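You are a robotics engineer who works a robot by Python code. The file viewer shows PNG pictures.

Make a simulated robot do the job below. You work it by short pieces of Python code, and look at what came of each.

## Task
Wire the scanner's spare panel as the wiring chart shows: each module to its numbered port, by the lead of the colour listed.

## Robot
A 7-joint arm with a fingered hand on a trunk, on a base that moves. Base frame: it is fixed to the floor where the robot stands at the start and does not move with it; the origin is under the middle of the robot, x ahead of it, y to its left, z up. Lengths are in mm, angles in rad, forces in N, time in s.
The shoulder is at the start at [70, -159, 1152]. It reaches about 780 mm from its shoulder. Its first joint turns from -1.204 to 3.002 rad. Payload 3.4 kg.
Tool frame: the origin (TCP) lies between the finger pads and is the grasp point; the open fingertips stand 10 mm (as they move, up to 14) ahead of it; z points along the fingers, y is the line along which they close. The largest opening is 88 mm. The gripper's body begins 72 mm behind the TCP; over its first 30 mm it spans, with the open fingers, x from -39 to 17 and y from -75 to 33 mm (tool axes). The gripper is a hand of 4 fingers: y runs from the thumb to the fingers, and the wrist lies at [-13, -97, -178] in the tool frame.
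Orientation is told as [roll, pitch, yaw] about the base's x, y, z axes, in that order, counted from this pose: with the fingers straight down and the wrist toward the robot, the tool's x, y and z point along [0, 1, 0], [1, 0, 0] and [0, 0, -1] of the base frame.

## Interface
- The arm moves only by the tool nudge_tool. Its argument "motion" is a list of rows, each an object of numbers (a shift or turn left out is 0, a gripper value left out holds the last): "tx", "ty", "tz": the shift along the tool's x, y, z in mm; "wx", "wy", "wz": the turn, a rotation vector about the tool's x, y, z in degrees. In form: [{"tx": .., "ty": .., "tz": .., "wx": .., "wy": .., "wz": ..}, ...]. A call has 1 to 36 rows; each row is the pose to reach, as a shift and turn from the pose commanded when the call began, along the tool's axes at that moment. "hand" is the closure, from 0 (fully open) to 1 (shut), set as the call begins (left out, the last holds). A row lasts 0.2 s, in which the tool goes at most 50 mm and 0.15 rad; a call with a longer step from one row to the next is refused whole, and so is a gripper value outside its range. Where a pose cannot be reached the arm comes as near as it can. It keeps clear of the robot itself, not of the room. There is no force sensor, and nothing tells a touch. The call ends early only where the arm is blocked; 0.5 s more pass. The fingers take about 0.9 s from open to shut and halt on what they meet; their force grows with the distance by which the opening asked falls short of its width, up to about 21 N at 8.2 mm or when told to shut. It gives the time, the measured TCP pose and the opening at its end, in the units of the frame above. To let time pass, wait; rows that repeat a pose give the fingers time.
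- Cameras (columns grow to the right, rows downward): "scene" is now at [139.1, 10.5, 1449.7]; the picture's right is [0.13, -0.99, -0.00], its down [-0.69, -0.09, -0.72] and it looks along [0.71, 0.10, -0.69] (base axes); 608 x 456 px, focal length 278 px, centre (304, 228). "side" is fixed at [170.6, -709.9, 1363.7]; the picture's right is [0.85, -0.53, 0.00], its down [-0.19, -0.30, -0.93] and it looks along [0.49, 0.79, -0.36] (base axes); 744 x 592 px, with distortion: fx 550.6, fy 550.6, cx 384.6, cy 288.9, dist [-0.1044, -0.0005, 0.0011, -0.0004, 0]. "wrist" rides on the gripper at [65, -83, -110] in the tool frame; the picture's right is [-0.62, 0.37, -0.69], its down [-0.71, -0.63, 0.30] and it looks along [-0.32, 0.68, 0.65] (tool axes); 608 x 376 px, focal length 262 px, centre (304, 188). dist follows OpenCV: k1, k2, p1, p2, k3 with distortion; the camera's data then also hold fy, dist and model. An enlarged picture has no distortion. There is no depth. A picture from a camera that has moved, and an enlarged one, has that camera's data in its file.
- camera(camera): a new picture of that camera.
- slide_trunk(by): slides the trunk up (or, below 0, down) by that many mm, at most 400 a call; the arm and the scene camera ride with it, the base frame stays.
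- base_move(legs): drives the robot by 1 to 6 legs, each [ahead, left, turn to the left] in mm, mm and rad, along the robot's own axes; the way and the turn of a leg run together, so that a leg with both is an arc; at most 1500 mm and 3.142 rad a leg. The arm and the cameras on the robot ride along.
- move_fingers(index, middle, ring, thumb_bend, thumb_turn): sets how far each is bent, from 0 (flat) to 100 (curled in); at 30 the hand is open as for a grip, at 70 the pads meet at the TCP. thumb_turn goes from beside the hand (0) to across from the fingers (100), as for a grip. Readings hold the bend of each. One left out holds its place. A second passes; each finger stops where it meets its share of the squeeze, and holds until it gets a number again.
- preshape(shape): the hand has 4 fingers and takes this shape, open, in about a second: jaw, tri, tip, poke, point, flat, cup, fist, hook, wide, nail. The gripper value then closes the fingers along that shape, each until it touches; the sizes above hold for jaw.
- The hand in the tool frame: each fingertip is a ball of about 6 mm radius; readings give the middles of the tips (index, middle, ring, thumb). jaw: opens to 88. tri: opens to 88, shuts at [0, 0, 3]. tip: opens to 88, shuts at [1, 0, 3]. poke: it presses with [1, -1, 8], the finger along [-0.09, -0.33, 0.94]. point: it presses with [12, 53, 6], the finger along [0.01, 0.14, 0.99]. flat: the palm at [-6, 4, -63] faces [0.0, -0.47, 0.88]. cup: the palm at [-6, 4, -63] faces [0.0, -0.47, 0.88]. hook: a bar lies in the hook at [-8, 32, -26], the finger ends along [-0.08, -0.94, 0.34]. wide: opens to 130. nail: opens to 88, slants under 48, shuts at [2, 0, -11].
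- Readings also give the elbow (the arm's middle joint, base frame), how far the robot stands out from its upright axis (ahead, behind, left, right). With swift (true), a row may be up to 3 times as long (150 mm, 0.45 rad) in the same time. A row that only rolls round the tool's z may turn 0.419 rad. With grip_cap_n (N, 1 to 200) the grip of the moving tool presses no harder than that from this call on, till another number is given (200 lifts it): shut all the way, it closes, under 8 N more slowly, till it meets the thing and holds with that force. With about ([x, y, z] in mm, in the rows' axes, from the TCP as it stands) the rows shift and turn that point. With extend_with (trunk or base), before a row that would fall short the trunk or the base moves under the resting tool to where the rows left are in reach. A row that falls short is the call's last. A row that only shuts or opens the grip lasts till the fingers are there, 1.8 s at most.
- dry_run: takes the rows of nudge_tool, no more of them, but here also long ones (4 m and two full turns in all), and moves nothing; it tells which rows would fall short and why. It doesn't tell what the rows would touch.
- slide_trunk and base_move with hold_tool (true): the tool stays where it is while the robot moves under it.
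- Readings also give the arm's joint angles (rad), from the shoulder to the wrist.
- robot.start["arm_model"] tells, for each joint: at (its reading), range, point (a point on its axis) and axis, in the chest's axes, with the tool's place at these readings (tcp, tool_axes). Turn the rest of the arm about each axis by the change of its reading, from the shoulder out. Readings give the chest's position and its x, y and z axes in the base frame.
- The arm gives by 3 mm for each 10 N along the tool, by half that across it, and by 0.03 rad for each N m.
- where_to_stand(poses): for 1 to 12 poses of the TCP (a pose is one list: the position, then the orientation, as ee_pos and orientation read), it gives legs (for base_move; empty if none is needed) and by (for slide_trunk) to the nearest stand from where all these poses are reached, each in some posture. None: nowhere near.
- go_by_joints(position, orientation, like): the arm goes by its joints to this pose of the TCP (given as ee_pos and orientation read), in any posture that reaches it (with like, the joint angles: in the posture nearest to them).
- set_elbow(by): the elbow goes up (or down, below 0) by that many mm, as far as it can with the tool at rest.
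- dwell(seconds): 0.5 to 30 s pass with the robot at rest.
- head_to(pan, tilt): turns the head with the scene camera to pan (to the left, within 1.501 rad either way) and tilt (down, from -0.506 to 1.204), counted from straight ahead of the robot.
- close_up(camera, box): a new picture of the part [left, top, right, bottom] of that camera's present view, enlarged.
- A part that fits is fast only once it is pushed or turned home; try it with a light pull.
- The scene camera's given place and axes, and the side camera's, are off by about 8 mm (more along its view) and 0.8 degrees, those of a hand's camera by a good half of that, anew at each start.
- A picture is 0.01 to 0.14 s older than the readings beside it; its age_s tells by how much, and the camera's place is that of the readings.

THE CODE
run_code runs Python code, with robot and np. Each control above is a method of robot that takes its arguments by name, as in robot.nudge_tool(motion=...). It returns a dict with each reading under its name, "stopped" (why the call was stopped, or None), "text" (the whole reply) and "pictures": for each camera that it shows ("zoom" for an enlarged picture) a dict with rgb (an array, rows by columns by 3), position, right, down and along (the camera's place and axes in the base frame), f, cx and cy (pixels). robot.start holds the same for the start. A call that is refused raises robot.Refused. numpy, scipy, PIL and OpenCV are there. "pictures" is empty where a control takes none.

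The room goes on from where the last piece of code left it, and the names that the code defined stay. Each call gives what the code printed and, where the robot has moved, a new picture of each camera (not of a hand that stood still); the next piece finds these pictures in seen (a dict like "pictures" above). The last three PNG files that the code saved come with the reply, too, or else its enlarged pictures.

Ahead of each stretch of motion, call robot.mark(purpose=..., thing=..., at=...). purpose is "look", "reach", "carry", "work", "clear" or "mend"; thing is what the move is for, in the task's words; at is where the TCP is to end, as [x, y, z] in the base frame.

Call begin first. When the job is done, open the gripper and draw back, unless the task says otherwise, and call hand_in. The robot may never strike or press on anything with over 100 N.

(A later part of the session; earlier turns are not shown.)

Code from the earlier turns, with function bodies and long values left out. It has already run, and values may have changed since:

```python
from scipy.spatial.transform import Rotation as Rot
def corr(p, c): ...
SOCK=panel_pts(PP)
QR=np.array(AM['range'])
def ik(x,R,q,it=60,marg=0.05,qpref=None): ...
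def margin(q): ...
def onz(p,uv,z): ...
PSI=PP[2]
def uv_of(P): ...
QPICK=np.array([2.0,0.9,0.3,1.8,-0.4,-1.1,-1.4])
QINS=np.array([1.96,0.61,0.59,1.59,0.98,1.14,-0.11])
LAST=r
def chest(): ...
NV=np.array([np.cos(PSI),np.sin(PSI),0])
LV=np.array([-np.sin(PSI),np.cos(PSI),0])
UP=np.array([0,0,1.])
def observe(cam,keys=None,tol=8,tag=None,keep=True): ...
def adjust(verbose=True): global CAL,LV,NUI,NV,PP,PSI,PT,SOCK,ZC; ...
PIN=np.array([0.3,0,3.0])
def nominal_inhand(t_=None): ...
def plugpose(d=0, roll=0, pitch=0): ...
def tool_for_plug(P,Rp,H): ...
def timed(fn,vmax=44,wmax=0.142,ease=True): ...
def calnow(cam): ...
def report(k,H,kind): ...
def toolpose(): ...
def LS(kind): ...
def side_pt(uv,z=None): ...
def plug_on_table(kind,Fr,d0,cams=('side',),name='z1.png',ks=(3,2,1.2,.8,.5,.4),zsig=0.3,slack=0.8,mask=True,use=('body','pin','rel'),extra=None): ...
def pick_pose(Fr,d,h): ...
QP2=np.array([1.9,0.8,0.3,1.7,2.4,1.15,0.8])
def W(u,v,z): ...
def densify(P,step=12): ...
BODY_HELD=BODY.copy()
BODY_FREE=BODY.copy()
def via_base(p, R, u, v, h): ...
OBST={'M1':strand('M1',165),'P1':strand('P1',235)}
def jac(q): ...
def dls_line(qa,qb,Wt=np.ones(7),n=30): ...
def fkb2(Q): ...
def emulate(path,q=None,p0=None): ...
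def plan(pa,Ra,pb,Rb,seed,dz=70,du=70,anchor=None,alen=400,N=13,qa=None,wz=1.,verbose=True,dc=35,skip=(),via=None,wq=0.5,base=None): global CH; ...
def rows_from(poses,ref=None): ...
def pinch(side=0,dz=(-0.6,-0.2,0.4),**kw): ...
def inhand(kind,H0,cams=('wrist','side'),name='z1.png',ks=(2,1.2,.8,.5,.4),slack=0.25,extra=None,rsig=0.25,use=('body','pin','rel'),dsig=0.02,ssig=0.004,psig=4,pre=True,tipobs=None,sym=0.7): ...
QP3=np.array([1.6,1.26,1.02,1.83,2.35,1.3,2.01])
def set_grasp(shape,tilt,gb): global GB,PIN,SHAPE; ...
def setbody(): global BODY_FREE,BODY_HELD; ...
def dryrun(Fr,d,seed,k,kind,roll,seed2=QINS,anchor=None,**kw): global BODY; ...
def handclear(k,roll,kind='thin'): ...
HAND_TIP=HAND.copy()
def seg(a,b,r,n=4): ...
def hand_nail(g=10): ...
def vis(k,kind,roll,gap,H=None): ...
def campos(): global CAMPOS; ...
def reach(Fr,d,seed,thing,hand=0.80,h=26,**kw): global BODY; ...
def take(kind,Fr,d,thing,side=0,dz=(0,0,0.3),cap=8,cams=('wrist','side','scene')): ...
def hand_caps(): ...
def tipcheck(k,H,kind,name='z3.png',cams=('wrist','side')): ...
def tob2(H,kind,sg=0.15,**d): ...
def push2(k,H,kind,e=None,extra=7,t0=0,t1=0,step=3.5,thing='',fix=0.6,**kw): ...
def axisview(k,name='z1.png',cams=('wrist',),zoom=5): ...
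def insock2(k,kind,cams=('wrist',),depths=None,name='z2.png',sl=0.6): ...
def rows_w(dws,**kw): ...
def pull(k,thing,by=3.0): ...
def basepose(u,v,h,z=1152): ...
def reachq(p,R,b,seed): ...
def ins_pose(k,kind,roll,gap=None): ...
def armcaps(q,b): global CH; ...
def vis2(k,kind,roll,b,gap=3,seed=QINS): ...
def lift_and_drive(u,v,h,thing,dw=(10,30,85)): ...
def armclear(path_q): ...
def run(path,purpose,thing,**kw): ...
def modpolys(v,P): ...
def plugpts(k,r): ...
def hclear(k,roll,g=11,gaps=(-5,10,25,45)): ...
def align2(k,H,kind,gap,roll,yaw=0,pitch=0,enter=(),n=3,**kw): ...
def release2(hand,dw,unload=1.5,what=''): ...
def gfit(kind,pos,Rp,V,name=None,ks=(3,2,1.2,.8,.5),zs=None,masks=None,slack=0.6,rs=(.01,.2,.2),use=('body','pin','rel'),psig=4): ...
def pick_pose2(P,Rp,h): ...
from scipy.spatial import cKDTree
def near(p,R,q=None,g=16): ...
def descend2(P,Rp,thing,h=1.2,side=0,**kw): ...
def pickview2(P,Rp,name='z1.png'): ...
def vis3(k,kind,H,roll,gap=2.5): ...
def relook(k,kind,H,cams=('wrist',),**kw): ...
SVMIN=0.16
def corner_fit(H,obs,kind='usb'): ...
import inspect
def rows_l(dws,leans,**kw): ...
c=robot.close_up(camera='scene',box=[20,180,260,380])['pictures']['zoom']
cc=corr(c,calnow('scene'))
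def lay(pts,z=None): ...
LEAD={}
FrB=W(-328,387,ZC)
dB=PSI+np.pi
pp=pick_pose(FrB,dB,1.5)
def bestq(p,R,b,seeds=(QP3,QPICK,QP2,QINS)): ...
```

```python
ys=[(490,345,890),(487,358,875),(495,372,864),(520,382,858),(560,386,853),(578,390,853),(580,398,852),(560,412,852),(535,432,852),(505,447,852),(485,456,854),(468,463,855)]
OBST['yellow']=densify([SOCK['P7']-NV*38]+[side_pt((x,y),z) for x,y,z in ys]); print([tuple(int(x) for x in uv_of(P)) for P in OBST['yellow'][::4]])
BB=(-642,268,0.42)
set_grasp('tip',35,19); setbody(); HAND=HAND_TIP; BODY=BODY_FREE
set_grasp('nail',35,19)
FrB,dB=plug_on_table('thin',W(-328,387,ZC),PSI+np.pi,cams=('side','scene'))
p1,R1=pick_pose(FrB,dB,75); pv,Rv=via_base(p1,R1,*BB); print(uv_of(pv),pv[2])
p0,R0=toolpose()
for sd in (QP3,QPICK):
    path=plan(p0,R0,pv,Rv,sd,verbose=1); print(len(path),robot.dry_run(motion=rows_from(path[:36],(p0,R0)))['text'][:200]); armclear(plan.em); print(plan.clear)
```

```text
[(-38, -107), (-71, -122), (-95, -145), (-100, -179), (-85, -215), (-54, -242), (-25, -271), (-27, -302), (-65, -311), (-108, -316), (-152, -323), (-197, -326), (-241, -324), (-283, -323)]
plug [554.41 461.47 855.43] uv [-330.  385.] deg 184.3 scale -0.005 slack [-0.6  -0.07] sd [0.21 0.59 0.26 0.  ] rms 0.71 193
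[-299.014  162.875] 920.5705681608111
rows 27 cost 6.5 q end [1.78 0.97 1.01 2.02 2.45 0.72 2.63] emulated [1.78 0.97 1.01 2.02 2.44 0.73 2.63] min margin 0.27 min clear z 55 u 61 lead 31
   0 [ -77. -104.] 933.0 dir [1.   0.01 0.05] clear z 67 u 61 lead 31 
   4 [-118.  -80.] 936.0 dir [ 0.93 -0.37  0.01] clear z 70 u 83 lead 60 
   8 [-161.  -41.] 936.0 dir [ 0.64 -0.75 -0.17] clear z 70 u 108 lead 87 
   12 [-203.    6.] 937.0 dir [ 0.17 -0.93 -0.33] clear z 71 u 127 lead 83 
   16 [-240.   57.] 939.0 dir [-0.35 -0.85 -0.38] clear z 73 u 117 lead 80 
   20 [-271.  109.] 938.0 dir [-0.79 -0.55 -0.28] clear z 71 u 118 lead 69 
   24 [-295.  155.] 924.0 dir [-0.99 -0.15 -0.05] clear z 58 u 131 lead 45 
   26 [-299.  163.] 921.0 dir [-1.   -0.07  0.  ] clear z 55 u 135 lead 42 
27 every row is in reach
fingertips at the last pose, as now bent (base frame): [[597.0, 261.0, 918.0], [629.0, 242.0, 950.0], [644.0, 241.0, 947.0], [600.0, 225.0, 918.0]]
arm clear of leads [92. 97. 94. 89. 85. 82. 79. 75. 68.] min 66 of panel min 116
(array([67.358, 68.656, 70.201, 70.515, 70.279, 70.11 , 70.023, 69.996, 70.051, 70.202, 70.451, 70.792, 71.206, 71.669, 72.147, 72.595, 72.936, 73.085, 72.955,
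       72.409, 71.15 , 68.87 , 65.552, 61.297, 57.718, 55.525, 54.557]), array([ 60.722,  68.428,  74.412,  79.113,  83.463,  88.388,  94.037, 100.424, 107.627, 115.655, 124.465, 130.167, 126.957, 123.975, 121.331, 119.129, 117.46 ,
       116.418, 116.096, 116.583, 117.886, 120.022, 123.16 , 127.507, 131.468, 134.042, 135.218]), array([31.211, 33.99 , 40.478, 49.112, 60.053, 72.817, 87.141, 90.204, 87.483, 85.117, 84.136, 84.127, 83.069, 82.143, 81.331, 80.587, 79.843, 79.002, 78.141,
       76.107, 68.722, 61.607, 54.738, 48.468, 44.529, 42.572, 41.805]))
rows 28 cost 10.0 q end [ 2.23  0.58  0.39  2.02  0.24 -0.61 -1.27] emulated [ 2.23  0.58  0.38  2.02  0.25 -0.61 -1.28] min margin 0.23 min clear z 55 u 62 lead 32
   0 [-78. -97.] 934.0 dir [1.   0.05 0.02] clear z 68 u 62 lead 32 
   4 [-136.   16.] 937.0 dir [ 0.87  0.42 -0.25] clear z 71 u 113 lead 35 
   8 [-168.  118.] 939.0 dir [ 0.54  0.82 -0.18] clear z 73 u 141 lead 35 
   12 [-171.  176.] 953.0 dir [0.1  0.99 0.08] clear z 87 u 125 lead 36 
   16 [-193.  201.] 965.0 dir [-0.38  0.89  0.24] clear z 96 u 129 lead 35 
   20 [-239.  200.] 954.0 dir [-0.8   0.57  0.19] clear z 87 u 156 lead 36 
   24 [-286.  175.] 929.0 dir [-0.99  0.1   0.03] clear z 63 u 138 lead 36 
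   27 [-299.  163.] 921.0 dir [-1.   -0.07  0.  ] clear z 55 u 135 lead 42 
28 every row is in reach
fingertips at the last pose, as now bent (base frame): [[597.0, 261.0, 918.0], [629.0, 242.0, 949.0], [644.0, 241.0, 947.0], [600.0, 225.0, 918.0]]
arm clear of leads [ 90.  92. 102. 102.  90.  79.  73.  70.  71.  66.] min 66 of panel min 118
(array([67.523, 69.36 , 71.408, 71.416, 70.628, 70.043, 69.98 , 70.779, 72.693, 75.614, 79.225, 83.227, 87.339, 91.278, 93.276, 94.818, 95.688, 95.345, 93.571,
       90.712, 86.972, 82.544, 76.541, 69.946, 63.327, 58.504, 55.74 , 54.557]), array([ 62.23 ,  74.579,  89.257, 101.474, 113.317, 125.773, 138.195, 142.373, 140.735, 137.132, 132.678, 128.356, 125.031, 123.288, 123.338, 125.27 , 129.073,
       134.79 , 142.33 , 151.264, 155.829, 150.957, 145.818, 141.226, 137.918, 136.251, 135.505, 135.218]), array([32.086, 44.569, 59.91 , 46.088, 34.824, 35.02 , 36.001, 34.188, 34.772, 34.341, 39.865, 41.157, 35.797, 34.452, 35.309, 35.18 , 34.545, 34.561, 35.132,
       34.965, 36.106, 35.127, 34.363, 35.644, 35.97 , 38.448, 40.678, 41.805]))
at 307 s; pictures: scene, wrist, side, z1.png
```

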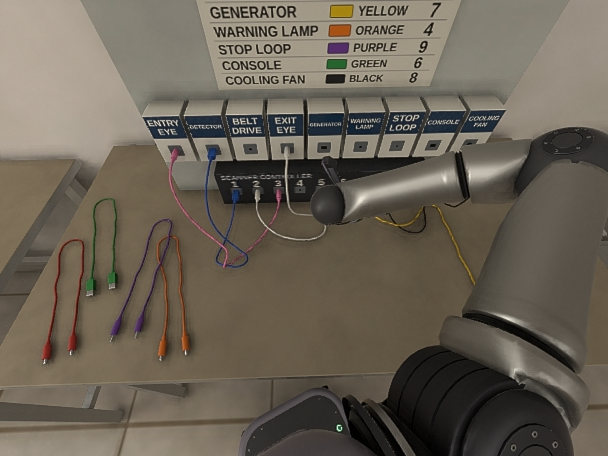

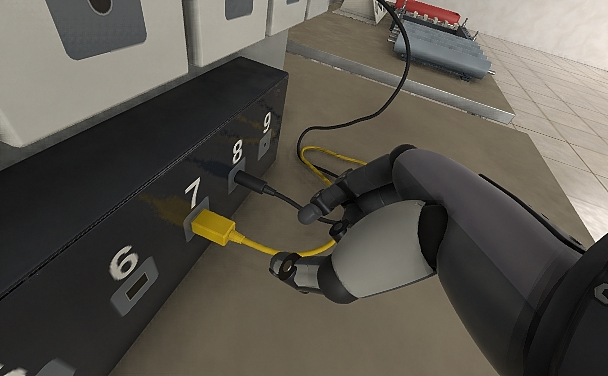

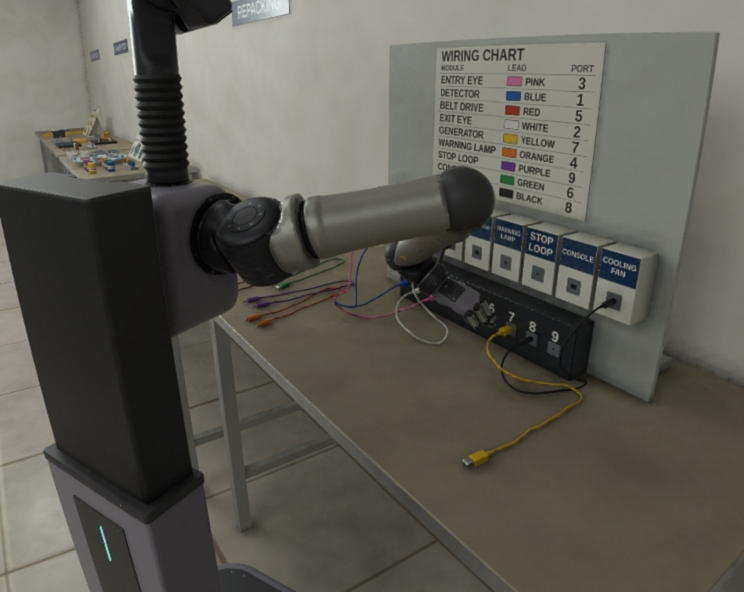

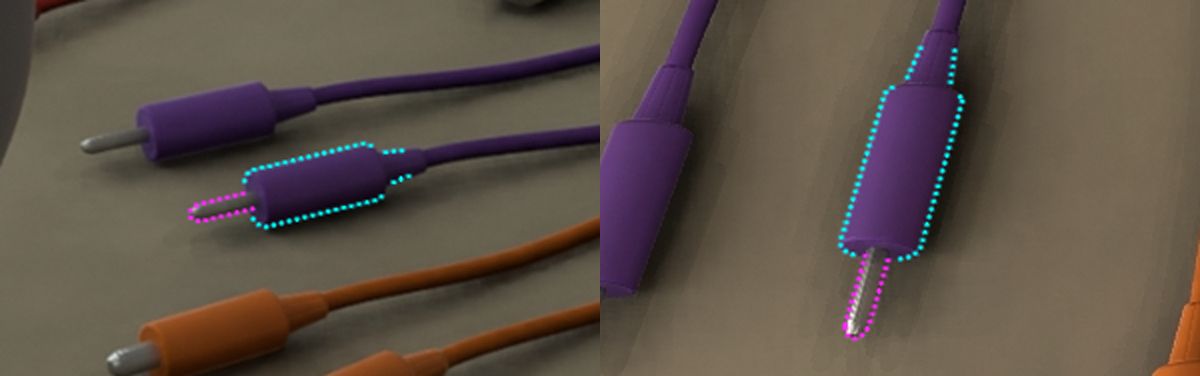

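```python
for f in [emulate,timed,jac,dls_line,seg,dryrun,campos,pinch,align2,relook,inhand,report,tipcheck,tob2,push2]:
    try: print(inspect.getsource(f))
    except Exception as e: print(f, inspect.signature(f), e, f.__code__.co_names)
CH=chest(); o=fkb2(np.array([LAST['joint angles']])); print([np.shape(x) for x in o])
```

```text
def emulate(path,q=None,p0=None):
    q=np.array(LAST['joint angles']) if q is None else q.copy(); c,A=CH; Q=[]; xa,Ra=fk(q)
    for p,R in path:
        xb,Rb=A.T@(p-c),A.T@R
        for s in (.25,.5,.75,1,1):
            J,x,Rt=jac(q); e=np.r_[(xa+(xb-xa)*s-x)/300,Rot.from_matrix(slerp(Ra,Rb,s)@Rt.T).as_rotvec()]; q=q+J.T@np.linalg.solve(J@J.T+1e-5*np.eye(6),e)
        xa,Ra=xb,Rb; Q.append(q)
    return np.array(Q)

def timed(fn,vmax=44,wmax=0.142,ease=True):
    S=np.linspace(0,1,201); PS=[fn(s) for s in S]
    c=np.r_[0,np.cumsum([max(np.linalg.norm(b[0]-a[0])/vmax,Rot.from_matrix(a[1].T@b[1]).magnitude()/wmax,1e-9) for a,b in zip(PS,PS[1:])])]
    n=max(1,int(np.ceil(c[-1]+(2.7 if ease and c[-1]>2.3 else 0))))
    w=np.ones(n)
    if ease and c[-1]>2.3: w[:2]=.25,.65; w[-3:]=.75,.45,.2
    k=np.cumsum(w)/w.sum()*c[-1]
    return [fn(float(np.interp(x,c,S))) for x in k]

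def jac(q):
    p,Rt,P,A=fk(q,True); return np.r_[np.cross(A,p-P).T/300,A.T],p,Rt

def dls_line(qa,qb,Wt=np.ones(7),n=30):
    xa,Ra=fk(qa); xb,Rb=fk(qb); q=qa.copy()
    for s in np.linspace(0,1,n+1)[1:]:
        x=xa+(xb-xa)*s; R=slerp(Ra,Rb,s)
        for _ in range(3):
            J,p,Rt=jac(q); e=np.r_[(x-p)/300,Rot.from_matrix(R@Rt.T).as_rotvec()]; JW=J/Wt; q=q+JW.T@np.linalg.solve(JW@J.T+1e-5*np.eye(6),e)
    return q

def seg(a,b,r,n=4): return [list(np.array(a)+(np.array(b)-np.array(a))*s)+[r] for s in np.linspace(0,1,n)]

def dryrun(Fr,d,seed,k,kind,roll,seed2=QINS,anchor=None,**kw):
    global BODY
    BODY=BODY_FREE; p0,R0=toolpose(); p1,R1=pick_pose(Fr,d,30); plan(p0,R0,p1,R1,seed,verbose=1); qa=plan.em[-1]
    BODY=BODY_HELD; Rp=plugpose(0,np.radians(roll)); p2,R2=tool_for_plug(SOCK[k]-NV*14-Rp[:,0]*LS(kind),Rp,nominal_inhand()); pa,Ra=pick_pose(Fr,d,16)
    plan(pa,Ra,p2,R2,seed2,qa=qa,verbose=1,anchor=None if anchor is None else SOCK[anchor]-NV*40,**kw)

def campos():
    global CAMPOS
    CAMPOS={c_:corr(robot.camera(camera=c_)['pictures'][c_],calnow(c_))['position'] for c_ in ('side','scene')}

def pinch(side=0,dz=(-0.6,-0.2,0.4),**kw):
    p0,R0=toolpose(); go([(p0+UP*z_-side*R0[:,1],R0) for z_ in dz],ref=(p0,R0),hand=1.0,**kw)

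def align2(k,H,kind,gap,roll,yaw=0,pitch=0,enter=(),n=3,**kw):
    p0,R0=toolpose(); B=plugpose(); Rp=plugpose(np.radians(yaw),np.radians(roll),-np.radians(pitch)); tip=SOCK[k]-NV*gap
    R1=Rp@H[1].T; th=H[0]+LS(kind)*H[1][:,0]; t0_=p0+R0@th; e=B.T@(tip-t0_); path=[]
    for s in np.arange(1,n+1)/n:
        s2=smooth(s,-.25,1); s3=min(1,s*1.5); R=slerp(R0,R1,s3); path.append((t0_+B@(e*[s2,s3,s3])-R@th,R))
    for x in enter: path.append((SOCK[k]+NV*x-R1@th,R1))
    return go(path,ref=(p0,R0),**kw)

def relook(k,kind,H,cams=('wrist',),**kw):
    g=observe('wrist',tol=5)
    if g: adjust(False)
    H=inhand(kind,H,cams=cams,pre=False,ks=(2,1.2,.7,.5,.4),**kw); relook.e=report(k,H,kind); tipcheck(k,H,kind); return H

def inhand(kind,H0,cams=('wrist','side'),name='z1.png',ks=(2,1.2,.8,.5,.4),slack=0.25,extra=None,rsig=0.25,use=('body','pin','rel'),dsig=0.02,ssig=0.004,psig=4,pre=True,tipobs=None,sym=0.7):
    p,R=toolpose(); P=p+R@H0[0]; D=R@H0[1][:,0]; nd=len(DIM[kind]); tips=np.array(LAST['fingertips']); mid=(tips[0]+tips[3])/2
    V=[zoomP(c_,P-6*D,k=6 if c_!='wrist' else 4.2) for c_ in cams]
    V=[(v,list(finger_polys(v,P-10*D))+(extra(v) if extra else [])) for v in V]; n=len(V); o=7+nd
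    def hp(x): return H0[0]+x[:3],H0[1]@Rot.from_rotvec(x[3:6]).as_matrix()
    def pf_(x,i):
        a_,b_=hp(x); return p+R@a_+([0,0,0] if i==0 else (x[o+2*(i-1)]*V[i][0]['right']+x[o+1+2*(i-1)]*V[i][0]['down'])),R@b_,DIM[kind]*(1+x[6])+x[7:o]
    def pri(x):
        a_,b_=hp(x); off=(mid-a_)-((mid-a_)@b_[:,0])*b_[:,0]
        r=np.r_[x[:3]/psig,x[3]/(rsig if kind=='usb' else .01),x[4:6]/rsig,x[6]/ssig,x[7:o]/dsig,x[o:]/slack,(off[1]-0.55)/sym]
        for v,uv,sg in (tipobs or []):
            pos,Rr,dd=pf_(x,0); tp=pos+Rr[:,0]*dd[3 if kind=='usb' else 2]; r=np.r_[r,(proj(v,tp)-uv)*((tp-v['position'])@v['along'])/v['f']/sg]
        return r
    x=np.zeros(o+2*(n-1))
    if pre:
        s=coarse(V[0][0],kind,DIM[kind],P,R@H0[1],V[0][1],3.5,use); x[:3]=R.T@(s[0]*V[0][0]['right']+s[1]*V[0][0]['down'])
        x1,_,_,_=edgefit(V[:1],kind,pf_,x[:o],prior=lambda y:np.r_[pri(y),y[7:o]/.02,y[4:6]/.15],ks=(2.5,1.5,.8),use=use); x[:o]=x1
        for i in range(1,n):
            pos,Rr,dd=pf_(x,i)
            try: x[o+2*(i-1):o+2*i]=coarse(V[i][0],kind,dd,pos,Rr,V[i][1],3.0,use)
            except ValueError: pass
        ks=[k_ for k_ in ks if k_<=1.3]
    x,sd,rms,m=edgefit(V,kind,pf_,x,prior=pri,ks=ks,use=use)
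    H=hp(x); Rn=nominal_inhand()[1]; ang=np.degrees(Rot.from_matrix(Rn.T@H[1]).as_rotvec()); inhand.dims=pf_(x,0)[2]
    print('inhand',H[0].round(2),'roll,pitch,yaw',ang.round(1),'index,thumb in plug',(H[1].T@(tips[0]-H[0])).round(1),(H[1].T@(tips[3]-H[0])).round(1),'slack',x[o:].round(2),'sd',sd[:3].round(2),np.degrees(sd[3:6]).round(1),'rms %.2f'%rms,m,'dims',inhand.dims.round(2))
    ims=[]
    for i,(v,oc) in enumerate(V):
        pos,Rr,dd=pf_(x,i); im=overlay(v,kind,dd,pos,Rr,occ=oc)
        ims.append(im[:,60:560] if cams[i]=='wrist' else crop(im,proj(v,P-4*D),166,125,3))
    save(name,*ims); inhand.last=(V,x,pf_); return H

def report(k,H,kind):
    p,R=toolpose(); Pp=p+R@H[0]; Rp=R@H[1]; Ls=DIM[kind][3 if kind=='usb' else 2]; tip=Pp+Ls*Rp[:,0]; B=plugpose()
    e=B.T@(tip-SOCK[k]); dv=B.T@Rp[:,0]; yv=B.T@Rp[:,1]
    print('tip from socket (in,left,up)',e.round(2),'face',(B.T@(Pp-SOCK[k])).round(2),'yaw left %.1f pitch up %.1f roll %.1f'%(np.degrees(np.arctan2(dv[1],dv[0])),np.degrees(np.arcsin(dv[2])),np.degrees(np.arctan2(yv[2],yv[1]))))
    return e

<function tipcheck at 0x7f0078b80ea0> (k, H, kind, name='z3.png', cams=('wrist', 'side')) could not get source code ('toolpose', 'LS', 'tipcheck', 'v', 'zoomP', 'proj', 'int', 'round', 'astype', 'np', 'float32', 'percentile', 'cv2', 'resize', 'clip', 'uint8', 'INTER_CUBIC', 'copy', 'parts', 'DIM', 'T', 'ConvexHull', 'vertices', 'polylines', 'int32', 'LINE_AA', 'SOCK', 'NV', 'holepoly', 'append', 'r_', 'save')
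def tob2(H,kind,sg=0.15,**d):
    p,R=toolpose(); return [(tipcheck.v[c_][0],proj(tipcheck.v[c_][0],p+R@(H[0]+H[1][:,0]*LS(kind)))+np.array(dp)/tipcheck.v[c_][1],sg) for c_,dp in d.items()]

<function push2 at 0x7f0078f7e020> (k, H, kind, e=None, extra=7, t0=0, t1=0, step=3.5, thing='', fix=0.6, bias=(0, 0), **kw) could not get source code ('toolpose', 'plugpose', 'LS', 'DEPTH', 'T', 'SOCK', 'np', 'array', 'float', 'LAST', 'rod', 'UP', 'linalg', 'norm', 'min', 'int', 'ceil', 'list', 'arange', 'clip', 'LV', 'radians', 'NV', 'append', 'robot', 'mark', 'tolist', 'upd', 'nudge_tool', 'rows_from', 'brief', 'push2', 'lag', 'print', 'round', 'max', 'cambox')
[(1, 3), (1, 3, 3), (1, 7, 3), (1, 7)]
at 307 s; pictures: none, as the robot has not moved
```

```python
from scipy.interpolate import CubicSpline, PchipInterpolator
from scipy.optimize import least_squares
def refcurve(pts,r=70,n=200):
    P=densify(np.array(pts,float),5); m=int(r/5)
    ext=np.r_[2*P[0]-P[1:m+1][::-1],P,2*P[-1]-P[-m-1:-1][::-1]]; w=np.hanning(2*m+1); w/=w.sum()
    P=np.c_[[np.convolve(ext[:,i],w,'valid') for i in range(3)]].T
    d=np.r_[0,np.cumsum(np.linalg.norm(np.diff(P,axis=0),axis=1))]; return (lambda s:np.c_[[np.interp(np.atleast_1d(s)*d[-1],d,P[:,i]) for i in range(3)]].T),d[-1]
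def highplan(qa,pa,Ra,pb,Rb,seed,pts,H,b=None,N=19,pmax=50,verbose=True,bump=np.zeros(7),hold=(60,60),wp=12.):
    global CH
    CH=b or chest(); c_,A_=CH; qb,e=ik(A_.T@(pb-c_),A_.T@Rb,np.array(seed,float),qpref=1)
    ref,Lr=refcurve([pa+Ra@PIN]+list(pts)+[pb+Rb@PIN]); S=np.linspace(0,1,N); S2=np.linspace(0,1,2*N-1); Wm=CubicSpline(S,np.eye(N))(S2); X=ref(S2)
    tree=cKDTree(np.concatenate(list(OBST.values()))); Bd=BODY_HELD; rear=H[0]-H[1][:,0]*60
    lim=np.radians(np.clip((X[:,2]-930)/300,0,1)*pmax+4)
    def parts_(Q):
        x,R,P,_=fkb2(Q); pin=x+R@PIN; D=R@H[1][:,0]; Y=R@H[1][:,1]; pit=np.arcsin(D[:,2]); re=x+R@rear
        arm=np.stack([P[:,1]+(P[:,3]-P[:,1])*f for f in (.5,1)]+[P[:,3]+(P[:,5]-P[:,3])*f for f in (.25,.5,.75,1)],1)
        dv=arm-re[:,None]; dv[...,2]=np.maximum(dv[...,2],0); cab=np.linalg.norm(dv,axis=2).min(1)-50
        body=x[:,None]+np.einsum('nij,kj->nki',R,Bd[:,:3]); al=np.concatenate([body,arm[:,1:]],1); rad=np.r_[Bd[:,3],[55]*5]
        loc=(al-c_)@A_; loc[...,2]-=np.clip(loc[...,2],-400,330); loc[...,0]-=20; hd=(np.linalg.norm(loc,axis=2)-rad-135).min(1)
        pu=(-(al-SOCK['P5'])@NV-rad+np.where(al[...,2]-rad>1114,52,0)).min(1); ld=(tree.query(al)[0]-rad).min(1)
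        return x,R,P,pin,pit,Y[:,2],cab,hd,pu,ld
    def rs(v):
        Q=np.r_[[qa],v.reshape(-1,7)]; Q2=Wm@Q; x,R,P,pin,pit,ro,cab,hd,pu,ld=parts_(Q2)
        mg=np.minimum(Q2-QR[:,0],QR[:,1]-Q2); dR=Rot.from_matrix(np.einsum('nji,njk->nik',R[:-1],R[1:])).as_rotvec()
        s0=np.clip(1-S2*Lr/hold[0],0,1); s1=np.clip(1-(1-S2)*Lr/hold[1],0,1); sv=np.maximum(np.abs(Q2[:,5]),np.abs(np.sin(Q2[:,4]))*.0+np.abs(Q2[:,5]))
        ramp=np.clip(np.minimum(S2,1-S2)*Lr/200,0,1)
        return np.r_[((pin-X)/wp*(1+4*(1-ramp))[:,None]).ravel()/3,(x[-1]-pb)*3,Rot.from_matrix(R[-1]@Rb.T).as_rotvec()*600,np.diff(Q,axis=0).ravel()*2,np.diff(Q,2,axis=0).ravel()*4,dR.ravel()*5,
            (np.maximum(.42-mg,0)*6).ravel(),np.maximum(pit-lim,0)*8*ramp,np.maximum(-pit+lim*.2-.05,0)*8*ramp,np.maximum(np.abs(ro)-.45,0)*4*ramp,np.maximum(35-cab,0)/25*ramp,np.maximum(45-hd,0)/15,np.maximum(70*ramp-pu,0)/15,np.maximum(35*ramp-ld,0)/10,
            (Rot.from_matrix(R@Ra.T).as_rotvec()*s0[:,None]*8).ravel(),(Rot.from_matrix(R@Rb.T).as_rotvec()*s1[:,None]*8).ravel()]
    v0=(qa+(qb-qa)*S[1:,None]+np.sin(np.pi*S[1:,None])*bump)
    for i in range(N-1):
        x,R,_,_=fkb2(v0[i:i+1]); v0[i]=ik(A_.T@(ref(S[i+1])[0]-R[0]@PIN-c_),A_.T@R[0],v0[i],it=8)[0] if i<N-2 else v0[i]
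    s=least_squares(rs,v0.ravel(),max_nfev=45); Q=np.r_[[qa],s.x.reshape(-1,7)]; cs=CubicSpline(S,Q)
    x0,R0,_,_=fkb2(Q[[0,-1]]); ea,eb=pa-x0[0],pb-x0[1]; wa,wb=Rot.from_matrix(Ra@R0[0].T).as_rotvec(),Rot.from_matrix(Rb@R0[1].T).as_rotvec()
    def fn(t):
        x,R,_,_=fkb2(cs([t])); return x[0]+ea*(1-t)+eb*t,Rot.from_rotvec(wa*(1-t)+wb*t).as_matrix()@R[0]
    highplan.fn=fn; path=timed(fn); em=emulate(path,qa); highplan.em=em; x,R,P,pin,pit,ro,cab,hd,pu,ld=parts_(em); sv=[np.linalg.svd(jac(q)[0])[1][-1] for q in em]
    print('rows',len(path),'cost %.1f'%s.cost,'len %.0f'%Lr,'q end',Q[-1].round(2),'em',em[-1].round(2),'margin %.2f sv %.2f cable %d head %d panel %d lead %d'%(min(margin(q) for q in em),min(sv),cab.min(),hd.min(),pu.min(),ld.min()))
    if verbose:
        for i in list(range(0,len(path),4))+[len(path)-1]:
            D=R[i]@H[1][:,0]; print('  ',i,uv_of(pin[i]).round(),pin[i,2].round(),'d %d pitch %d roll %d'%(np.degrees(np.arctan2(D@LV,D@NV)),np.degrees(pit[i]),np.degrees(np.arcsin(ro[i]))),em[i].round(2),'cab %d head %d lead %d'%(cab[i],hd[i],ld[i]))
    return path
import time
set_grasp('nail',35,19); setbody(); b=basepose(*BB); Hn=nominal_inhand()
pa,Ra=pick_pose(FrB,dB,1.5); Rp=plugpose(0,np.radians(10)); pb,Rb=tool_for_plug(SOCK['P9']-NV*17-Rp[:,0]*LS('thin'),Rp,Hn)
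for q0 in ([1.78,0.97,1.01,2.02,2.45,0.72,2.63],[2.23,0.58,0.39,2.02,0.24,-0.61,-1.27]):
    t0=time.time(); qa=ik(b[1].T@(pa-b[0]),b[1].T@Ra,np.array(q0))[0]
    path=highplan(qa,pa,Ra,pb,Rb,QINS,[W(-280,385,1400),W(-305,110,1400),W(-130,-190,990)],Hn,b); print(time.time()-t0)
```

```text
rows 52 cost 36.6 len 1455 q end [ 1.63  1.8   1.18  1.39  0.91  0.83 -0.92] em [ 2.01  1.85  0.93  1.39  0.83  0.91 -1.01] margin 0.06 sv 0.30 cable 120 head 40 panel 14 lead 19
   0 [-311.  386.] 861.0 d -177 pitch 0 roll 0 [1.59 0.89 1.   1.89 2.44 0.67 2.47] cab 125 head 162 lead 28
   4 [-308.  386.] 916.0 d -148 pitch -6 roll 7 [1.77 0.7  1.05 1.82 2.39 1.05 2.37] cab 125 head 165 lead 75
   8 [-306.  383.] 973.0 d -117 pitch -8 roll 18 [1.92 0.48 1.11 1.78 2.33 1.4  2.21] cab 125 head 175 lead 161
   12 [-302.  380.] 1032.0 d -85 pitch -3 roll 28 [2.06 0.33 1.19 1.8  2.24 1.67 1.98] cab 125 head 158 lead 191
   16 [-296.  379.] 1094.0 d -53 pitch 1 roll 32 [2.19 0.29 1.3  1.91 2.12 1.86 1.62] cab 125 head 122 lead 204
   20 [-287.  393.] 1164.0 d -21 pitch 4 roll 34 [2.3  0.37 1.48 2.02 1.95 1.95 1.13] cab 120 head 80 lead 238
   24 [-277.  402.] 1251.0 d 9 pitch 9 roll 37 [2.36 0.57 1.69 2.05 1.79 1.9  0.5 ] cab 122 head 49 lead 292
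   28 [-269.  373.] 1366.0 d 37 pitch 23 roll 35 [ 2.38  0.84  1.92  2.    1.71  1.73 -0.17] cab 125 head 40 lead 325
   32 [-294.  215.] 1404.0 d 54 pitch 38 roll 24 [ 2.39  1.41  2.17  2.1   1.92  1.62 -0.74] cab 125 head 104 lead 334
   36 [-274.   65.] 1339.0 d 46 pitch 41 roll 22 [ 2.39  1.95  2.13  2.11  1.98  1.62 -1.18] cab 125 head 206 lead 298
   40 [-214.  -30.] 1210.0 d 31 pitch 19 roll 28 [ 2.23  2.16  1.94  2.07  1.67  1.71 -1.43] cab 122 head 219 lead 243
   44 [-158. -126.] 1080.0 d 13 pitch 2 roll 26 [ 2.05  2.2   1.65  1.91  1.28  1.55 -1.43] cab 125 head 217 lead 171
   48 [ -90. -204.] 946.0 d 0 pitch -1 roll 15 [ 2.01  2.03  1.18  1.59  0.92  1.13 -1.18] cab 125 head 231 lead 46
   51 [ -50. -216.] 902.0 d 0 pitch 0 roll 9 [ 2.01  1.85  0.93  1.39  0.83  0.91 -1.01] cab 125 head 242 lead 19
12.932547330856323
rows 37 cost 20.2 len 1455 q end [ 1.67  1.8   1.14  1.39  0.9   0.84 -0.93] em [ 2.38  0.88 -0.77  1.39  0.44  0.06  0.74] margin -1.14 sv 0.04 cable 122 head 70 panel 14 lead 19
   0 [-311.  385.] 868.0 d -179 pitch 0 roll -1 [ 1.98  0.6   0.45  1.91  0.24 -0.56 -1.39] cab 125 head 162 lead 29
   4 [-302.  386.] 1025.0 d 174 pitch 18 roll -17 [ 2.24  0.92  0.48  2.04  0.39 -0.82 -1.26] cab 125 head 174 lead 56
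   8 [-285.  395.] 1194.0 d 171 pitch 37 roll -30 [ 2.41  1.16  0.65  2.15  0.76 -0.79 -1.13] cab 125 head 189 lead 128
   12 [-267.  399.] 1364.0 d 151 pitch 49 roll -25 [ 2.62  1.27  1.01  2.25  1.46 -0.16 -1.27] cab 123 head 148 lead 281
   16 [-283.  252.] 1414.0 d 108 pitch 49 roll -6 [ 3.96  0.41 -0.36  2.18  0.89 -0.74  0.05] cab 125 head 97 lead 401
   20 [-291.   90.] 1366.0 d 82 pitch 45 roll 4 [ 4.09  0.19 -0.85  2.06  0.54 -1.09  0.21] cab 125 head 91 lead 376
   24 [-231.   -8.] 1240.0 d 50 pitch 26 roll 21 [ 3.81  0.2  -1.12  2.01  0.3  -0.93  0.24] cab 125 head 71 lead 263
   28 [-172. -102.] 1112.0 d 26 pitch 5 roll 28 [ 3.38  0.39 -1.22  1.9   0.25 -0.59  0.4 ] cab 125 head 98 lead 201
   32 [-116. -192.] 978.0 d 4 pitch -1 roll 20 [ 2.92  0.73 -1.11  1.68  0.35 -0.16  0.62] cab 125 head 187 lead 74
   36 [ -50. -216.] 902.0 d 0 pitch 0 roll 10 [ 2.38  0.88 -0.77  1.39  0.44  0.06  0.74] cab 125 head 234 lead 19
   36 [ -50. -216.] 902.0 d 0 pitch 0 roll 10 [ 2.38  0.88 -0.77  1.39  0.44  0.06  0.74] cab 125 head 234 lead 19
28.495218515396118
at 307 s; pictures: none, as the robot has not moved
```

```python
q=np.array(LAST['joint angles']); o=fkb2(np.array([q])); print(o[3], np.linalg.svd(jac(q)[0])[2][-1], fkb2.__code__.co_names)
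src=inspect.getsource(highplan); print(len(src))
```

```text
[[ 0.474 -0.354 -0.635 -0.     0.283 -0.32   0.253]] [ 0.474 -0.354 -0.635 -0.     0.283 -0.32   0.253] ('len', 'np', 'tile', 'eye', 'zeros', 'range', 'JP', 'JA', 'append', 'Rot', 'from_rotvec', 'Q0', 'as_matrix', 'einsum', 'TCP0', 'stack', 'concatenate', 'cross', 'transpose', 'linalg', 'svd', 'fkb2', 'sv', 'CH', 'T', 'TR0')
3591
at 307 s; pictures: none, as the robot has not moved
```

```python
src2=src.replace("x,R,P,_=fkb2(Q); pin=","x,R,P,nv=fkb2(Q); parts_.nv=nv; parts_.sv=np.array(fkb2.sv); pin=")
src2=src2.replace("(np.maximum(.42-mg,0)*6).ravel(),","(np.maximum(.45-mg,0)*6).ravel(),np.abs(np.einsum('ni,ni->n',parts_.nv,np.gradient(Q2,axis=0)))*0+nulls(parts_.nv,Q2)*wn,np.maximum(.2-parts_.sv.ravel(),0)*25,")
src2=src2.replace("wp=12.)","wp=12.,wn=25)").replace("np.abs(np.einsum('ni,ni->n',parts_.nv,np.gradient(Q2,axis=0)))*0+","")
def nulls(nv,Q2):
    nv=nv.copy()
    if nv[0]@[.47,-.35,-.63,0,.28,-.3,.25]<0: nv[0]*=-1
    for i in range(1,len(nv)):
        if nv[i]@nv[i-1]<0: nv[i]*=-1
    return np.einsum('ni,ni->n',nv,np.gradient(Q2,axis=0))
exec(src2,globals()); HSRC=src2
print(np.shape(fkb2.sv))
q0=[1.78,0.97,1.01,2.02,2.45,0.72,2.63]; qa=ik(b[1].T@(pa-b[0]),b[1].T@Ra,np.array(q0))[0]
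for pts in ([W(-280,385,1400),W(-305,110,1400),W(-130,-190,990)],[W(-230,385,1400),W(-290,110,1400),W(-130,-190,990)]):
    t0=time.time(); path=highplan(qa,pa,Ra,pb,Rb,QINS,pts,Hn,b); print(time.time()-t0)
    P=armcaps(highplan.em[-1],b); print('elbow',uv_of(P[3]).round(),P[3,2].round())
```

```text
(1,)
rows 53 cost 43.8 len 1455 q end [ 2.07  1.87  0.9   1.39  0.82  0.92 -1.03] em [ 2.06  1.87  0.9   1.39  0.82  0.92 -1.03] margin 0.22 sv 0.30 cable 125 head 41 panel 14 lead 19
   0 [-311.  386.] 861.0 d -177 pitch 0 roll 0 [1.6  0.89 1.   1.9  2.44 0.66 2.47] cab 125 head 162 lead 28
   4 [-308.  386.] 910.0 d -149 pitch -8 roll 7 [1.78 0.7  1.03 1.85 2.35 1.   2.39] cab 125 head 165 lead 78
   8 [-307.  383.] 960.0 d -118 pitch -12 roll 20 [1.94 0.5  1.08 1.84 2.27 1.3  2.25] cab 125 head 174 lead 162
   12 [-302.  381.] 1012.0 d -86 pitch -7 roll 33 [2.08 0.34 1.15 1.89 2.17 1.54 2.04] cab 125 head 156 lead 184
   16 [-293.  382.] 1067.0 d -55 pitch 0 roll 39 [2.21 0.3  1.24 2.   2.04 1.7  1.71] cab 125 head 117 lead 189
   20 [-284.  396.] 1139.0 d -23 pitch 3 roll 41 [2.33 0.4  1.4  2.1  1.91 1.78 1.22] cab 125 head 76 lead 222
   24 [-278.  405.] 1232.0 d 7 pitch 8 roll 42 [2.41 0.6  1.6  2.12 1.8  1.76 0.58] cab 125 head 48 lead 279
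   28 [-272.  387.] 1344.0 d 37 pitch 22 roll 38 [ 2.44  0.84  1.8   2.04  1.75  1.63 -0.11] cab 125 head 41 lead 332
   32 [-290.  251.] 1404.0 d 59 pitch 36 roll 25 [ 2.44  1.32  2.04  2.06  1.95  1.55 -0.76] cab 125 head 100 lead 331
   36 [-286.   88.] 1365.0 d 59 pitch 46 roll 18 [ 2.48  1.88  2.06  2.07  2.08  1.55 -1.24] cab 125 head 205 lead 299
   40 [-221.   -8.] 1240.0 d 41 pitch 32 roll 25 [ 2.38  2.18  1.89  2.05  1.83  1.6  -1.52] cab 125 head 216 lead 258
   44 [-166. -103.] 1112.0 d 23 pitch 7 roll 28 [ 2.15  2.21  1.69  1.91  1.42  1.58 -1.58] cab 125 head 216 lead 201
   48 [-115. -192.] 977.0 d 3 pitch -2 roll 21 [ 2.05  2.12  1.32  1.67  1.04  1.28 -1.34] cab 125 head 224 lead 73
   52 [ -50. -216.] 902.0 d 0 pitch 0 roll 9 [ 2.06  1.87  0.9   1.39  0.82  0.92 -1.03] cab 125 head 241 lead 19
   52 [ -50. -216.] 902.0 d 0 pitch 0 roll 9 [ 2.06  1.87  0.9   1.39  0.82  0.92 -1.03] cab 125 head 241 lead 19
18.665308952331543
elbow [-443. -116.] 1109.0
rows 52 cost 41.9 len 1459 q end [ 2.1   1.87  0.88  1.39  0.81  0.93 -1.04] em [ 2.2   1.9   0.84  1.39  0.78  0.96 -1.07] margin 0.24 sv 0.30 cable 125 head 52 panel 14 lead 19
   0 [-310.  386.] 861.0 d -177 pitch 0 roll 0 [1.6  0.89 1.   1.9  2.44 0.66 2.47] cab 125 head 163 lead 28
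   4 [-303.  386.] 911.0 d -149 pitch -8 roll 8 [1.78 0.7  1.04 1.83 2.36 1.01 2.38] cab 125 head 170 lead 75
   8 [-297.  383.] 961.0 d -117 pitch -12 roll 21 [1.94 0.5  1.08 1.81 2.27 1.32 2.23] cab 125 head 183 lead 155
   12 [-288.  381.] 1014.0 d -86 pitch -7 roll 33 [2.08 0.35 1.14 1.85 2.16 1.56 2.  ] cab 125 head 164 lead 173
   16 [-275.  382.] 1069.0 d -55 pitch 0 roll 39 [2.21 0.32 1.22 1.96 2.01 1.71 1.65] cab 125 head 126 lead 174
   20 [-260.  395.] 1142.0 d -23 pitch 4 roll 41 [2.34 0.43 1.36 2.07 1.85 1.77 1.15] cab 125 head 90 lead 205
   24 [-248.  401.] 1242.0 d 7 pitch 13 roll 41 [2.45 0.64 1.52 2.11 1.71 1.73 0.52] cab 125 head 63 lead 265
   28 [-242.  374.] 1367.0 d 36 pitch 28 roll 33 [ 2.51  0.9   1.71  2.02  1.65  1.57 -0.2 ] cab 125 head 56 lead 340
   32 [-265.  215.] 1404.0 d 56 pitch 40 roll 24 [ 2.53  1.46  1.91  2.05  1.93  1.49 -0.86] cab 125 head 134 lead 339
   36 [-260.   65.] 1338.0 d 52 pitch 45 roll 20 [ 2.58  1.95  1.92  2.07  1.99  1.58 -1.27] cab 125 head 229 lead 287
   40 [-200.  -29.] 1210.0 d 35 pitch 27 roll 27 [ 2.43  2.18  1.79  2.04  1.67  1.65 -1.52] cab 125 head 215 lead 238
   44 [-153. -127.] 1080.0 d 17 pitch 3 roll 27 [ 2.22  2.2   1.58  1.87  1.27  1.59 -1.54] cab 125 head 215 lead 169
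   48 [ -89. -204.] 945.0 d 0 pitch -1 roll 16 [ 2.17  2.06  1.12  1.57  0.89  1.19 -1.25] cab 125 head 228 lead 46
   51 [ -50. -216.] 902.0 d 0 pitch 0 roll 9 [ 2.2   1.9   0.84  1.39  0.78  0.96 -1.07] cab 125 head 239 lead 19
14.154069185256958
elbow [-445. -114.] 1096.0
at 307 s; pictures: none, as the robot has not moved
```

```python
src3=HSRC.replace("wp=12.,wn=25)","wp=12.,wn=25,sched=None,wr=5,rmax=.45)").replace("dR.ravel()*5","dR.ravel()*wr").replace("np.abs(ro)-.45","np.abs(ro)-rmax")
src3=src3.replace("    s=least_squares(rs,","""    if sched is not None:
        sc=np.array(sched,float); q=qa.copy(); k=0
        for t in np.linspace(0,1,(N-1)*4+1)[1:]:
            Rr=plugpose(np.radians(np.interp(t,sc[:,0],sc[:,1])),0,-np.radians(np.interp(t,sc[:,0],sc[:,2])))@H[1].T; q=ik(A_.T@(ref(t)[0]-Rr@PIN-c_),A_.T@Rr,q,it=6,marg=.2)[0]; k+=1
            if k%4==0: v0[k//4-1]=q
    s=least_squares(rs,""")
exec(src3,globals()); HSRC3=src3
pts=[W(-250,385,1400),W(-295,130,1400),W(-130,-190,990)]
for q0,sc in (([1.78,0.97,1.01,2.02,2.45,0.72,2.63],[(0,-176,0),(.37,-130,55),(.55,-90,55),(.85,-15,10),(1,0,0)]),([2.23,0.58,0.39,2.02,0.24,-0.61,-1.27],[(0,184,0),(.37,130,50),(.55,90,50),(.85,20,10),(1,0,0)])):
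    qa=ik(b[1].T@(pa-b[0]),b[1].T@Ra,np.array(q0))[0]
    t0=time.time(); path=highplan(qa,pa,Ra,pb,Rb,QINS,pts,Hn,b,sched=sc,wr=10,pmax=70,rmax=.6); print(time.time()-t0)
    P=armcaps(highplan.em[-1],b); print('elbow',uv_of(P[3]).round(),P[3,2].round())
```

```text
rows 45 cost 209.6 len 1448 q end [ 2.4   0.89 -0.77  1.39  0.63  0.07  0.53] em [ 2.67  1.06 -0.73  1.39  1.2   0.26 -0.32] margin -0.49 sv 0.10 cable 79 head 72 panel 14 lead 19
   0 [-311.  386.] 863.0 d -177 pitch 0 roll 0 [1.61 0.88 1.   1.9  2.44 0.67 2.48] cab 125 head 162 lead 29
   4 [-300.  386.] 946.0 d -151 pitch -4 roll 16 [1.89 0.64 1.02 1.81 2.4  1.13 2.56] cab 125 head 172 lead 102
   8 [-292.  381.] 1038.0 d -124 pitch -2 roll 36 [2.11 0.37 1.09 1.7  2.37 1.57 2.48] cab 125 head 177 lead 185
   12 [-274.  382.] 1132.0 d -98 pitch 1 roll 54 [2.31 0.2  1.16 1.68 2.21 1.87 2.24] cab 120 head 127 lead 224
   16 [-231.  397.] 1274.0 d -76 pitch 8 roll 71 [2.54 0.16 1.24 1.56 1.86 2.02 1.75] cab 114 head 79 lead 284
   20 [-187.  294.] 1360.0 d -86 pitch 24 roll 64 [2.71 0.32 1.05 1.62 1.59 2.16 1.43] cab 107 head 84 lead 326
   24 [-180.  168.] 1324.0 d -115 pitch 44 roll 45 [2.74 0.49 0.67 1.87 1.42 2.38 1.5 ] cab 92 head 129 lead 267
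   28 [-195.   29.] 1240.0 d -126 pitch 68 roll 21 [2.81 0.73 0.11 2.14 1.22 2.46 1.47] cab 85 head 180 lead 146
   32 [-172.  -68.] 1136.0 d -54 pitch 60 roll 2 [ 2.86  0.83 -0.28  2.17  1.04  2.1   1.09] cab 115 head 199 lead 104
   36 [-146. -150.] 1040.0 d -30 pitch 32 roll -7 [ 2.95  0.84 -0.67  2.11  0.82  1.49  0.69] cab 125 head 201 lead 105
   40 [ -94. -202.] 951.0 d -14 pitch 8 roll 0 [ 2.94  0.95 -0.84  1.77  0.79  0.76  0.22] cab 125 head 218 lead 48
   44 [ -50. -216.] 902.0 d 0 pitch 0 roll 9 [ 2.67  1.06 -0.73  1.39  1.2   0.26 -0.32] cab 125 head 238 lead 19
   44 [ -50. -216.] 902.0 d 0 pitch 0 roll 9 [ 2.67  1.06 -0.73  1.39  1.2   0.26 -0.32] cab 125 head 238 lead 19
24.163174390792847
elbow [-343.  -48.] 1251.0
rows 39 cost 42.8 len 1448 q end [ 1.74  1.81  1.1   1.39 -2.25 -0.85  2.2 ] em [ 2.16  1.89  0.86  1.39 -2.35 -0.95  2.08] margin 0.05 sv 0.21 cable 118 head 162 panel 14 lead 19
   0 [-310.  385.] 866.0 d -179 pitch 0 roll -1 [ 1.97  0.61  0.46  1.91  0.24 -0.55 -1.4 ] cab 125 head 162 lead 27
   4 [-295.  389.] 1004.0 d 174 pitch 15 roll -24 [ 2.08  0.98  0.58  2.01  0.39 -0.8  -1.43] cab 125 head 181 lead 36
   8 [-274.  394.] 1171.0 d 175 pitch 29 roll -36 [ 2.25  1.15  0.74  2.07  0.66 -0.86 -1.24] cab 125 head 200 lead 103
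   12 [-261.  373.] 1338.0 d 175 pitch 41 roll -36 [ 2.54  1.22  0.86  2.04  0.84 -0.73 -0.85] cab 121 head 206 lead 220
   16 [-273.  224.] 1395.0 d 173 pitch 51 roll -29 [ 2.91  1.73  0.91  2.04  0.08 -0.76  0.22] cab 119 head 194 lead 264
   20 [-267.   84.] 1340.0 d 126 pitch 56 roll -8 [ 2.71  2.04  1.47  1.9  -0.53 -1.28  0.95] cab 125 head 230 lead 270
   24 [-226.    6.] 1243.0 d 80 pitch 43 roll 14 [ 2.51  2.13  1.65  1.78 -0.9  -1.6   1.07] cab 125 head 220 lead 253
   28 [-181.  -74.] 1144.0 d 52 pitch 22 roll 28 [ 2.31  2.17  1.66  1.7  -1.32 -1.64  1.1 ] cab 124 head 218 lead 203
   32 [-143. -156.] 1036.0 d 27 pitch 3 roll 27 [ 2.16  2.2   1.5   1.67 -1.76 -1.42  1.29] cab 125 head 216 lead 117
   36 [ -68. -210.] 921.0 d 3 pitch 0 roll 13 [ 2.14  1.98  1.01  1.47 -2.26 -1.03  1.9 ] cab 125 head 233 lead 27
   38 [ -50. -216.] 902.0 d 0 pitch 0 roll 9 [ 2.16  1.89  0.86  1.39 -2.35 -0.95  2.08] cab 125 head 240 lead 19
15.569444179534912
elbow [-444. -115.] 1100.0
at 307 s; pictures: none, as the robot has not moved
```

```python
src4=HSRC3.replace("(np.maximum(.45-mg,0)*6)","(np.maximum(.45-mg,0)*wm)").replace("sched=None,","sched=None,wm=6,")
exec(src4,globals()); HSRC4=src4
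QINSB=np.array([2.16,1.89,0.86,1.39,-2.35,-0.95,2.08])
q0=[2.23,0.58,0.39,2.02,0.24,-0.61,-1.27]; qa=ik(b[1].T@(pa-b[0]),b[1].T@Ra,np.array(q0))[0]
sc=[(0,184,0),(.37,165,45),(.55,120,50),(.85,20,10),(1,0,0)]
path=highplan(qa,pa,Ra,pb,Rb,QINSB,[W(-260,385,1420),W(-300,140,1420),W(-140,-180,1000)],Hn,b,sched=sc,wr=8,pmax=60,rmax=.6,wm=16,wn=35)
qe=highplan.em[-1]
BODY=BODY_FREE
p2,R2=pb-NV*25+UP*20,Rb; q2=ik(b[1].T@(p2-b[0]),b[1].T@R2,qe)[0]
for (u,v,d) in ((-310,80,130),(-300,0,150)):
    p3,R3=pick_pose(W(u,v,ZC),PSI+np.radians(d),26)
    plan(p2,R2,p3,R3,np.array([2.,1.4,.5,2,-.7,-1.2,0]),qa=q2,base=b,verbose=.1); q3=plan.em[-1]
    Rp6=plugpose(); p4,R4=tool_for_plug(SOCK['M6']-NV*17-Rp6[:,0]*LS('thin'),Rp6,Hn)
    plan(p3,R3,p4,R4,QINSB,qa=q3,base=b,verbose=.1); q4=plan.em[-1]; P=armcaps(q4,b); print('elbow',uv_of(P[3]).round(),P[3,2].round())
    p5,R5=pick_pose(W(-222,475,ZC),PSI+np.radians(195),26)
    plan(p4-NV*25+UP*20,R4,p5,R5,QPICK,qa=ik(b[1].T@(p4-NV*25+UP*20-b[0]),b[1].T@R4,q4)[0],base=b,verbose=.1)
```

```text
rows 42 cost 35.7 len 1478 q end [ 1.51  1.79  1.26  1.39 -2.22 -0.81  2.24] em [ 1.72  1.81  1.12  1.39 -2.25 -0.85  2.2 ] margin 0.27 sv 0.28 cable 106 head 162 panel 14 lead 19
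   0 [-310.  385.] 865.0 d -179 pitch 0 roll -1 [ 1.97  0.61  0.46  1.91  0.24 -0.55 -1.41] cab 125 head 162 lead 27
   4 [-299.  389.] 992.0 d 175 pitch 15 roll -24 [ 2.03  0.98  0.59  2.    0.4  -0.8  -1.46] cab 125 head 177 lead 29
   8 [-282.  395.] 1159.0 d -179 pitch 32 roll -38 [ 2.13  1.13  0.79  2.06  0.71 -0.93 -1.31] cab 124 head 197 lead 83
   12 [-269.  387.] 1328.0 d -172 pitch 44 roll -37 [ 2.34  1.15  0.97  2.03  1.01 -0.85 -1.01] cab 115 head 210 lead 187
   16 [-278.  264.] 1415.0 d -161 pitch 53 roll -34 [ 2.64  1.49  0.97  2.04  0.78 -0.82 -0.37] cab 106 head 187 lead 250
   20 [-277.  106.] 1372.0 d 169 pitch 61 roll -18 [ 2.6   1.95  1.33  1.89 -0.02 -1.15  0.59] cab 120 head 230 lead 280
   24 [-241.   28.] 1273.0 d 103 pitch 58 roll 6 [ 2.37  2.1   1.58  1.72 -0.46 -1.49  0.87] cab 125 head 225 lead 264
   28 [-199.  -40.] 1184.0 d 67 pitch 36 roll 27 [ 2.16  2.12  1.69  1.58 -0.86 -1.62  0.95] cab 123 head 224 lead 212
   32 [-161. -110.] 1093.0 d 43 pitch 13 roll 38 [ 1.96  2.12  1.68  1.53 -1.26 -1.52  1.07] cab 125 head 226 lead 164
   36 [-128. -179.] 996.0 d 19 pitch -2 roll 29 [ 1.81  2.11  1.5   1.56 -1.69 -1.22  1.45] cab 125 head 227 lead 81
   40 [ -55. -214.] 907.0 d 0 pitch 0 roll 11 [ 1.72  1.83  1.14  1.41 -2.21 -0.86  2.15] cab 125 head 244 lead 22
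   41 [ -50. -216.] 902.0 d 0 pitch 0 roll 9 [ 1.72  1.81  1.12  1.39 -2.25 -0.85  2.2 ] cab 125 head 245 lead 19
rows 21 cost 6.6 q end [ 1.83  2.36  1.    2.06 -1.03 -1.08 -0.62] emulated [ 1.82  2.36  1.    2.06 -1.03 -1.08 -0.62] min margin 0.21 min clear z 24 u 62 lead 25
rows 20 cost 5.5 q end [ 1.39  1.85  1.73  1.72 -2.35 -1.29  2.21] emulated [ 1.37  1.85  1.75  1.72 -2.35 -1.28  2.21] min margin 0.20 min clear z 34 u 32 lead 109
elbow [-445. -120.] 1168.0
rows 34 cost 154.4 q end [ 1.28  0.39  1.6   0.99 -0.87 -1.34 -0.8 ] emulated [ 1.28  0.39  1.61  0.99 -0.87 -1.34 -0.8 ] min margin 0.27 min clear z 24 u 24 lead -25
rows 22 cost 6.4 q end [ 2.06  2.19  0.95  1.65 -1.02 -1.56 -0.94] emulated [ 2.05  2.19  0.95  1.65 -1.02 -1.55 -0.94] min margin 0.30 min clear z 24 u 62 lead 25
rows 22 cost 5.7 q end [ 1.66  1.85  1.53  1.72 -2.4  -1.34  2.15] emulated [ 1.65  1.85  1.54  1.72 -2.4  -1.33  2.16] min margin 0.30 min clear z 33 u 32 lead 111
elbow [-445. -120.] 1148.0
rows 32 cost 21.9 q end [ 1.16  0.38  1.85  0.99 -1.09 -1.43 -0.73] emulated [ 1.16  0.38  1.85  0.99 -1.09 -1.43 -0.74] min margin 0.28 min clear z 24 u 24 lead 34
at 307 s; pictures: none, as the robot has not moved
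```

```python
set_grasp('tip',35,19); setbody(); BODY=BODY_FREE; set_grasp('nail',35,19)
p0,R0=toolpose(); p1,R1=pick_pose(FrB,dB,75); pv,Rv=via_base(p1,R1,*BB)
path=plan(p0,R0,pv,Rv,QPICK,verbose=.1,dc=42); qv=plan.em[-1]; armclear(plan.em); print(plan.clear[2].round())
c0,A0=chest(); tree=cKDTree(np.concatenate(list(OBST.values()))); Hd=hand_nail(88)
for f in np.linspace(0,1,6):
    dd=(basepose(*BB)[0]-c0)*f; P=armcaps(qv,(c0+dd,A0)); S_=np.r_[np.array(seg(P[1],P[3],55,8)+seg(P[3],P[5],45,8)+seg(P[5],P[6],48,2)),np.c_[pv+dd+Hd[:,:3]@Rv.T,Hd[:,3]]]
    print(round(f,1),(tree.query(S_[:,:3])[0]-S_[:,3]).min().round(),'low',(S_[:,2]-S_[:,3]).min().round())
d=robot.dry_run(motion=rows_from(path,(p0,R0))); print(d['text'][:100])
```

```text
rows 28 cost 10.9 q end [ 2.23  0.58  0.39  2.02  0.25 -0.61 -1.28] emulated [ 2.23  0.57  0.38  2.02  0.26 -0.61 -1.29] min margin 0.24 min clear z 55 u 63 lead 33
arm clear of leads [ 89.  93. 116. 115.  99.  86.  79.  76.  73.  66.] min 66 of panel min 118
[33. 47. 56. 47. 42. 42. 44. 40. 42. 42. 45. 46. 43. 42. 42. 41. 42. 41. 41. 41. 42. 44. 42. 41. 40. 40. 41. 42.]
0.0 47.0 low 924.0
0.2 49.0 low 924.0
0.4 60.0 low 924.0
0.6 63.0 low 924.0
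0.8 61.0 low 924.0
1.0 71.0 low 924.0
every row is in reach
fingertips at the last pose, as now bent (base frame): [[597.0, 261.0, 918.0],
at 307 s; pictures: scene, wrist, side
```

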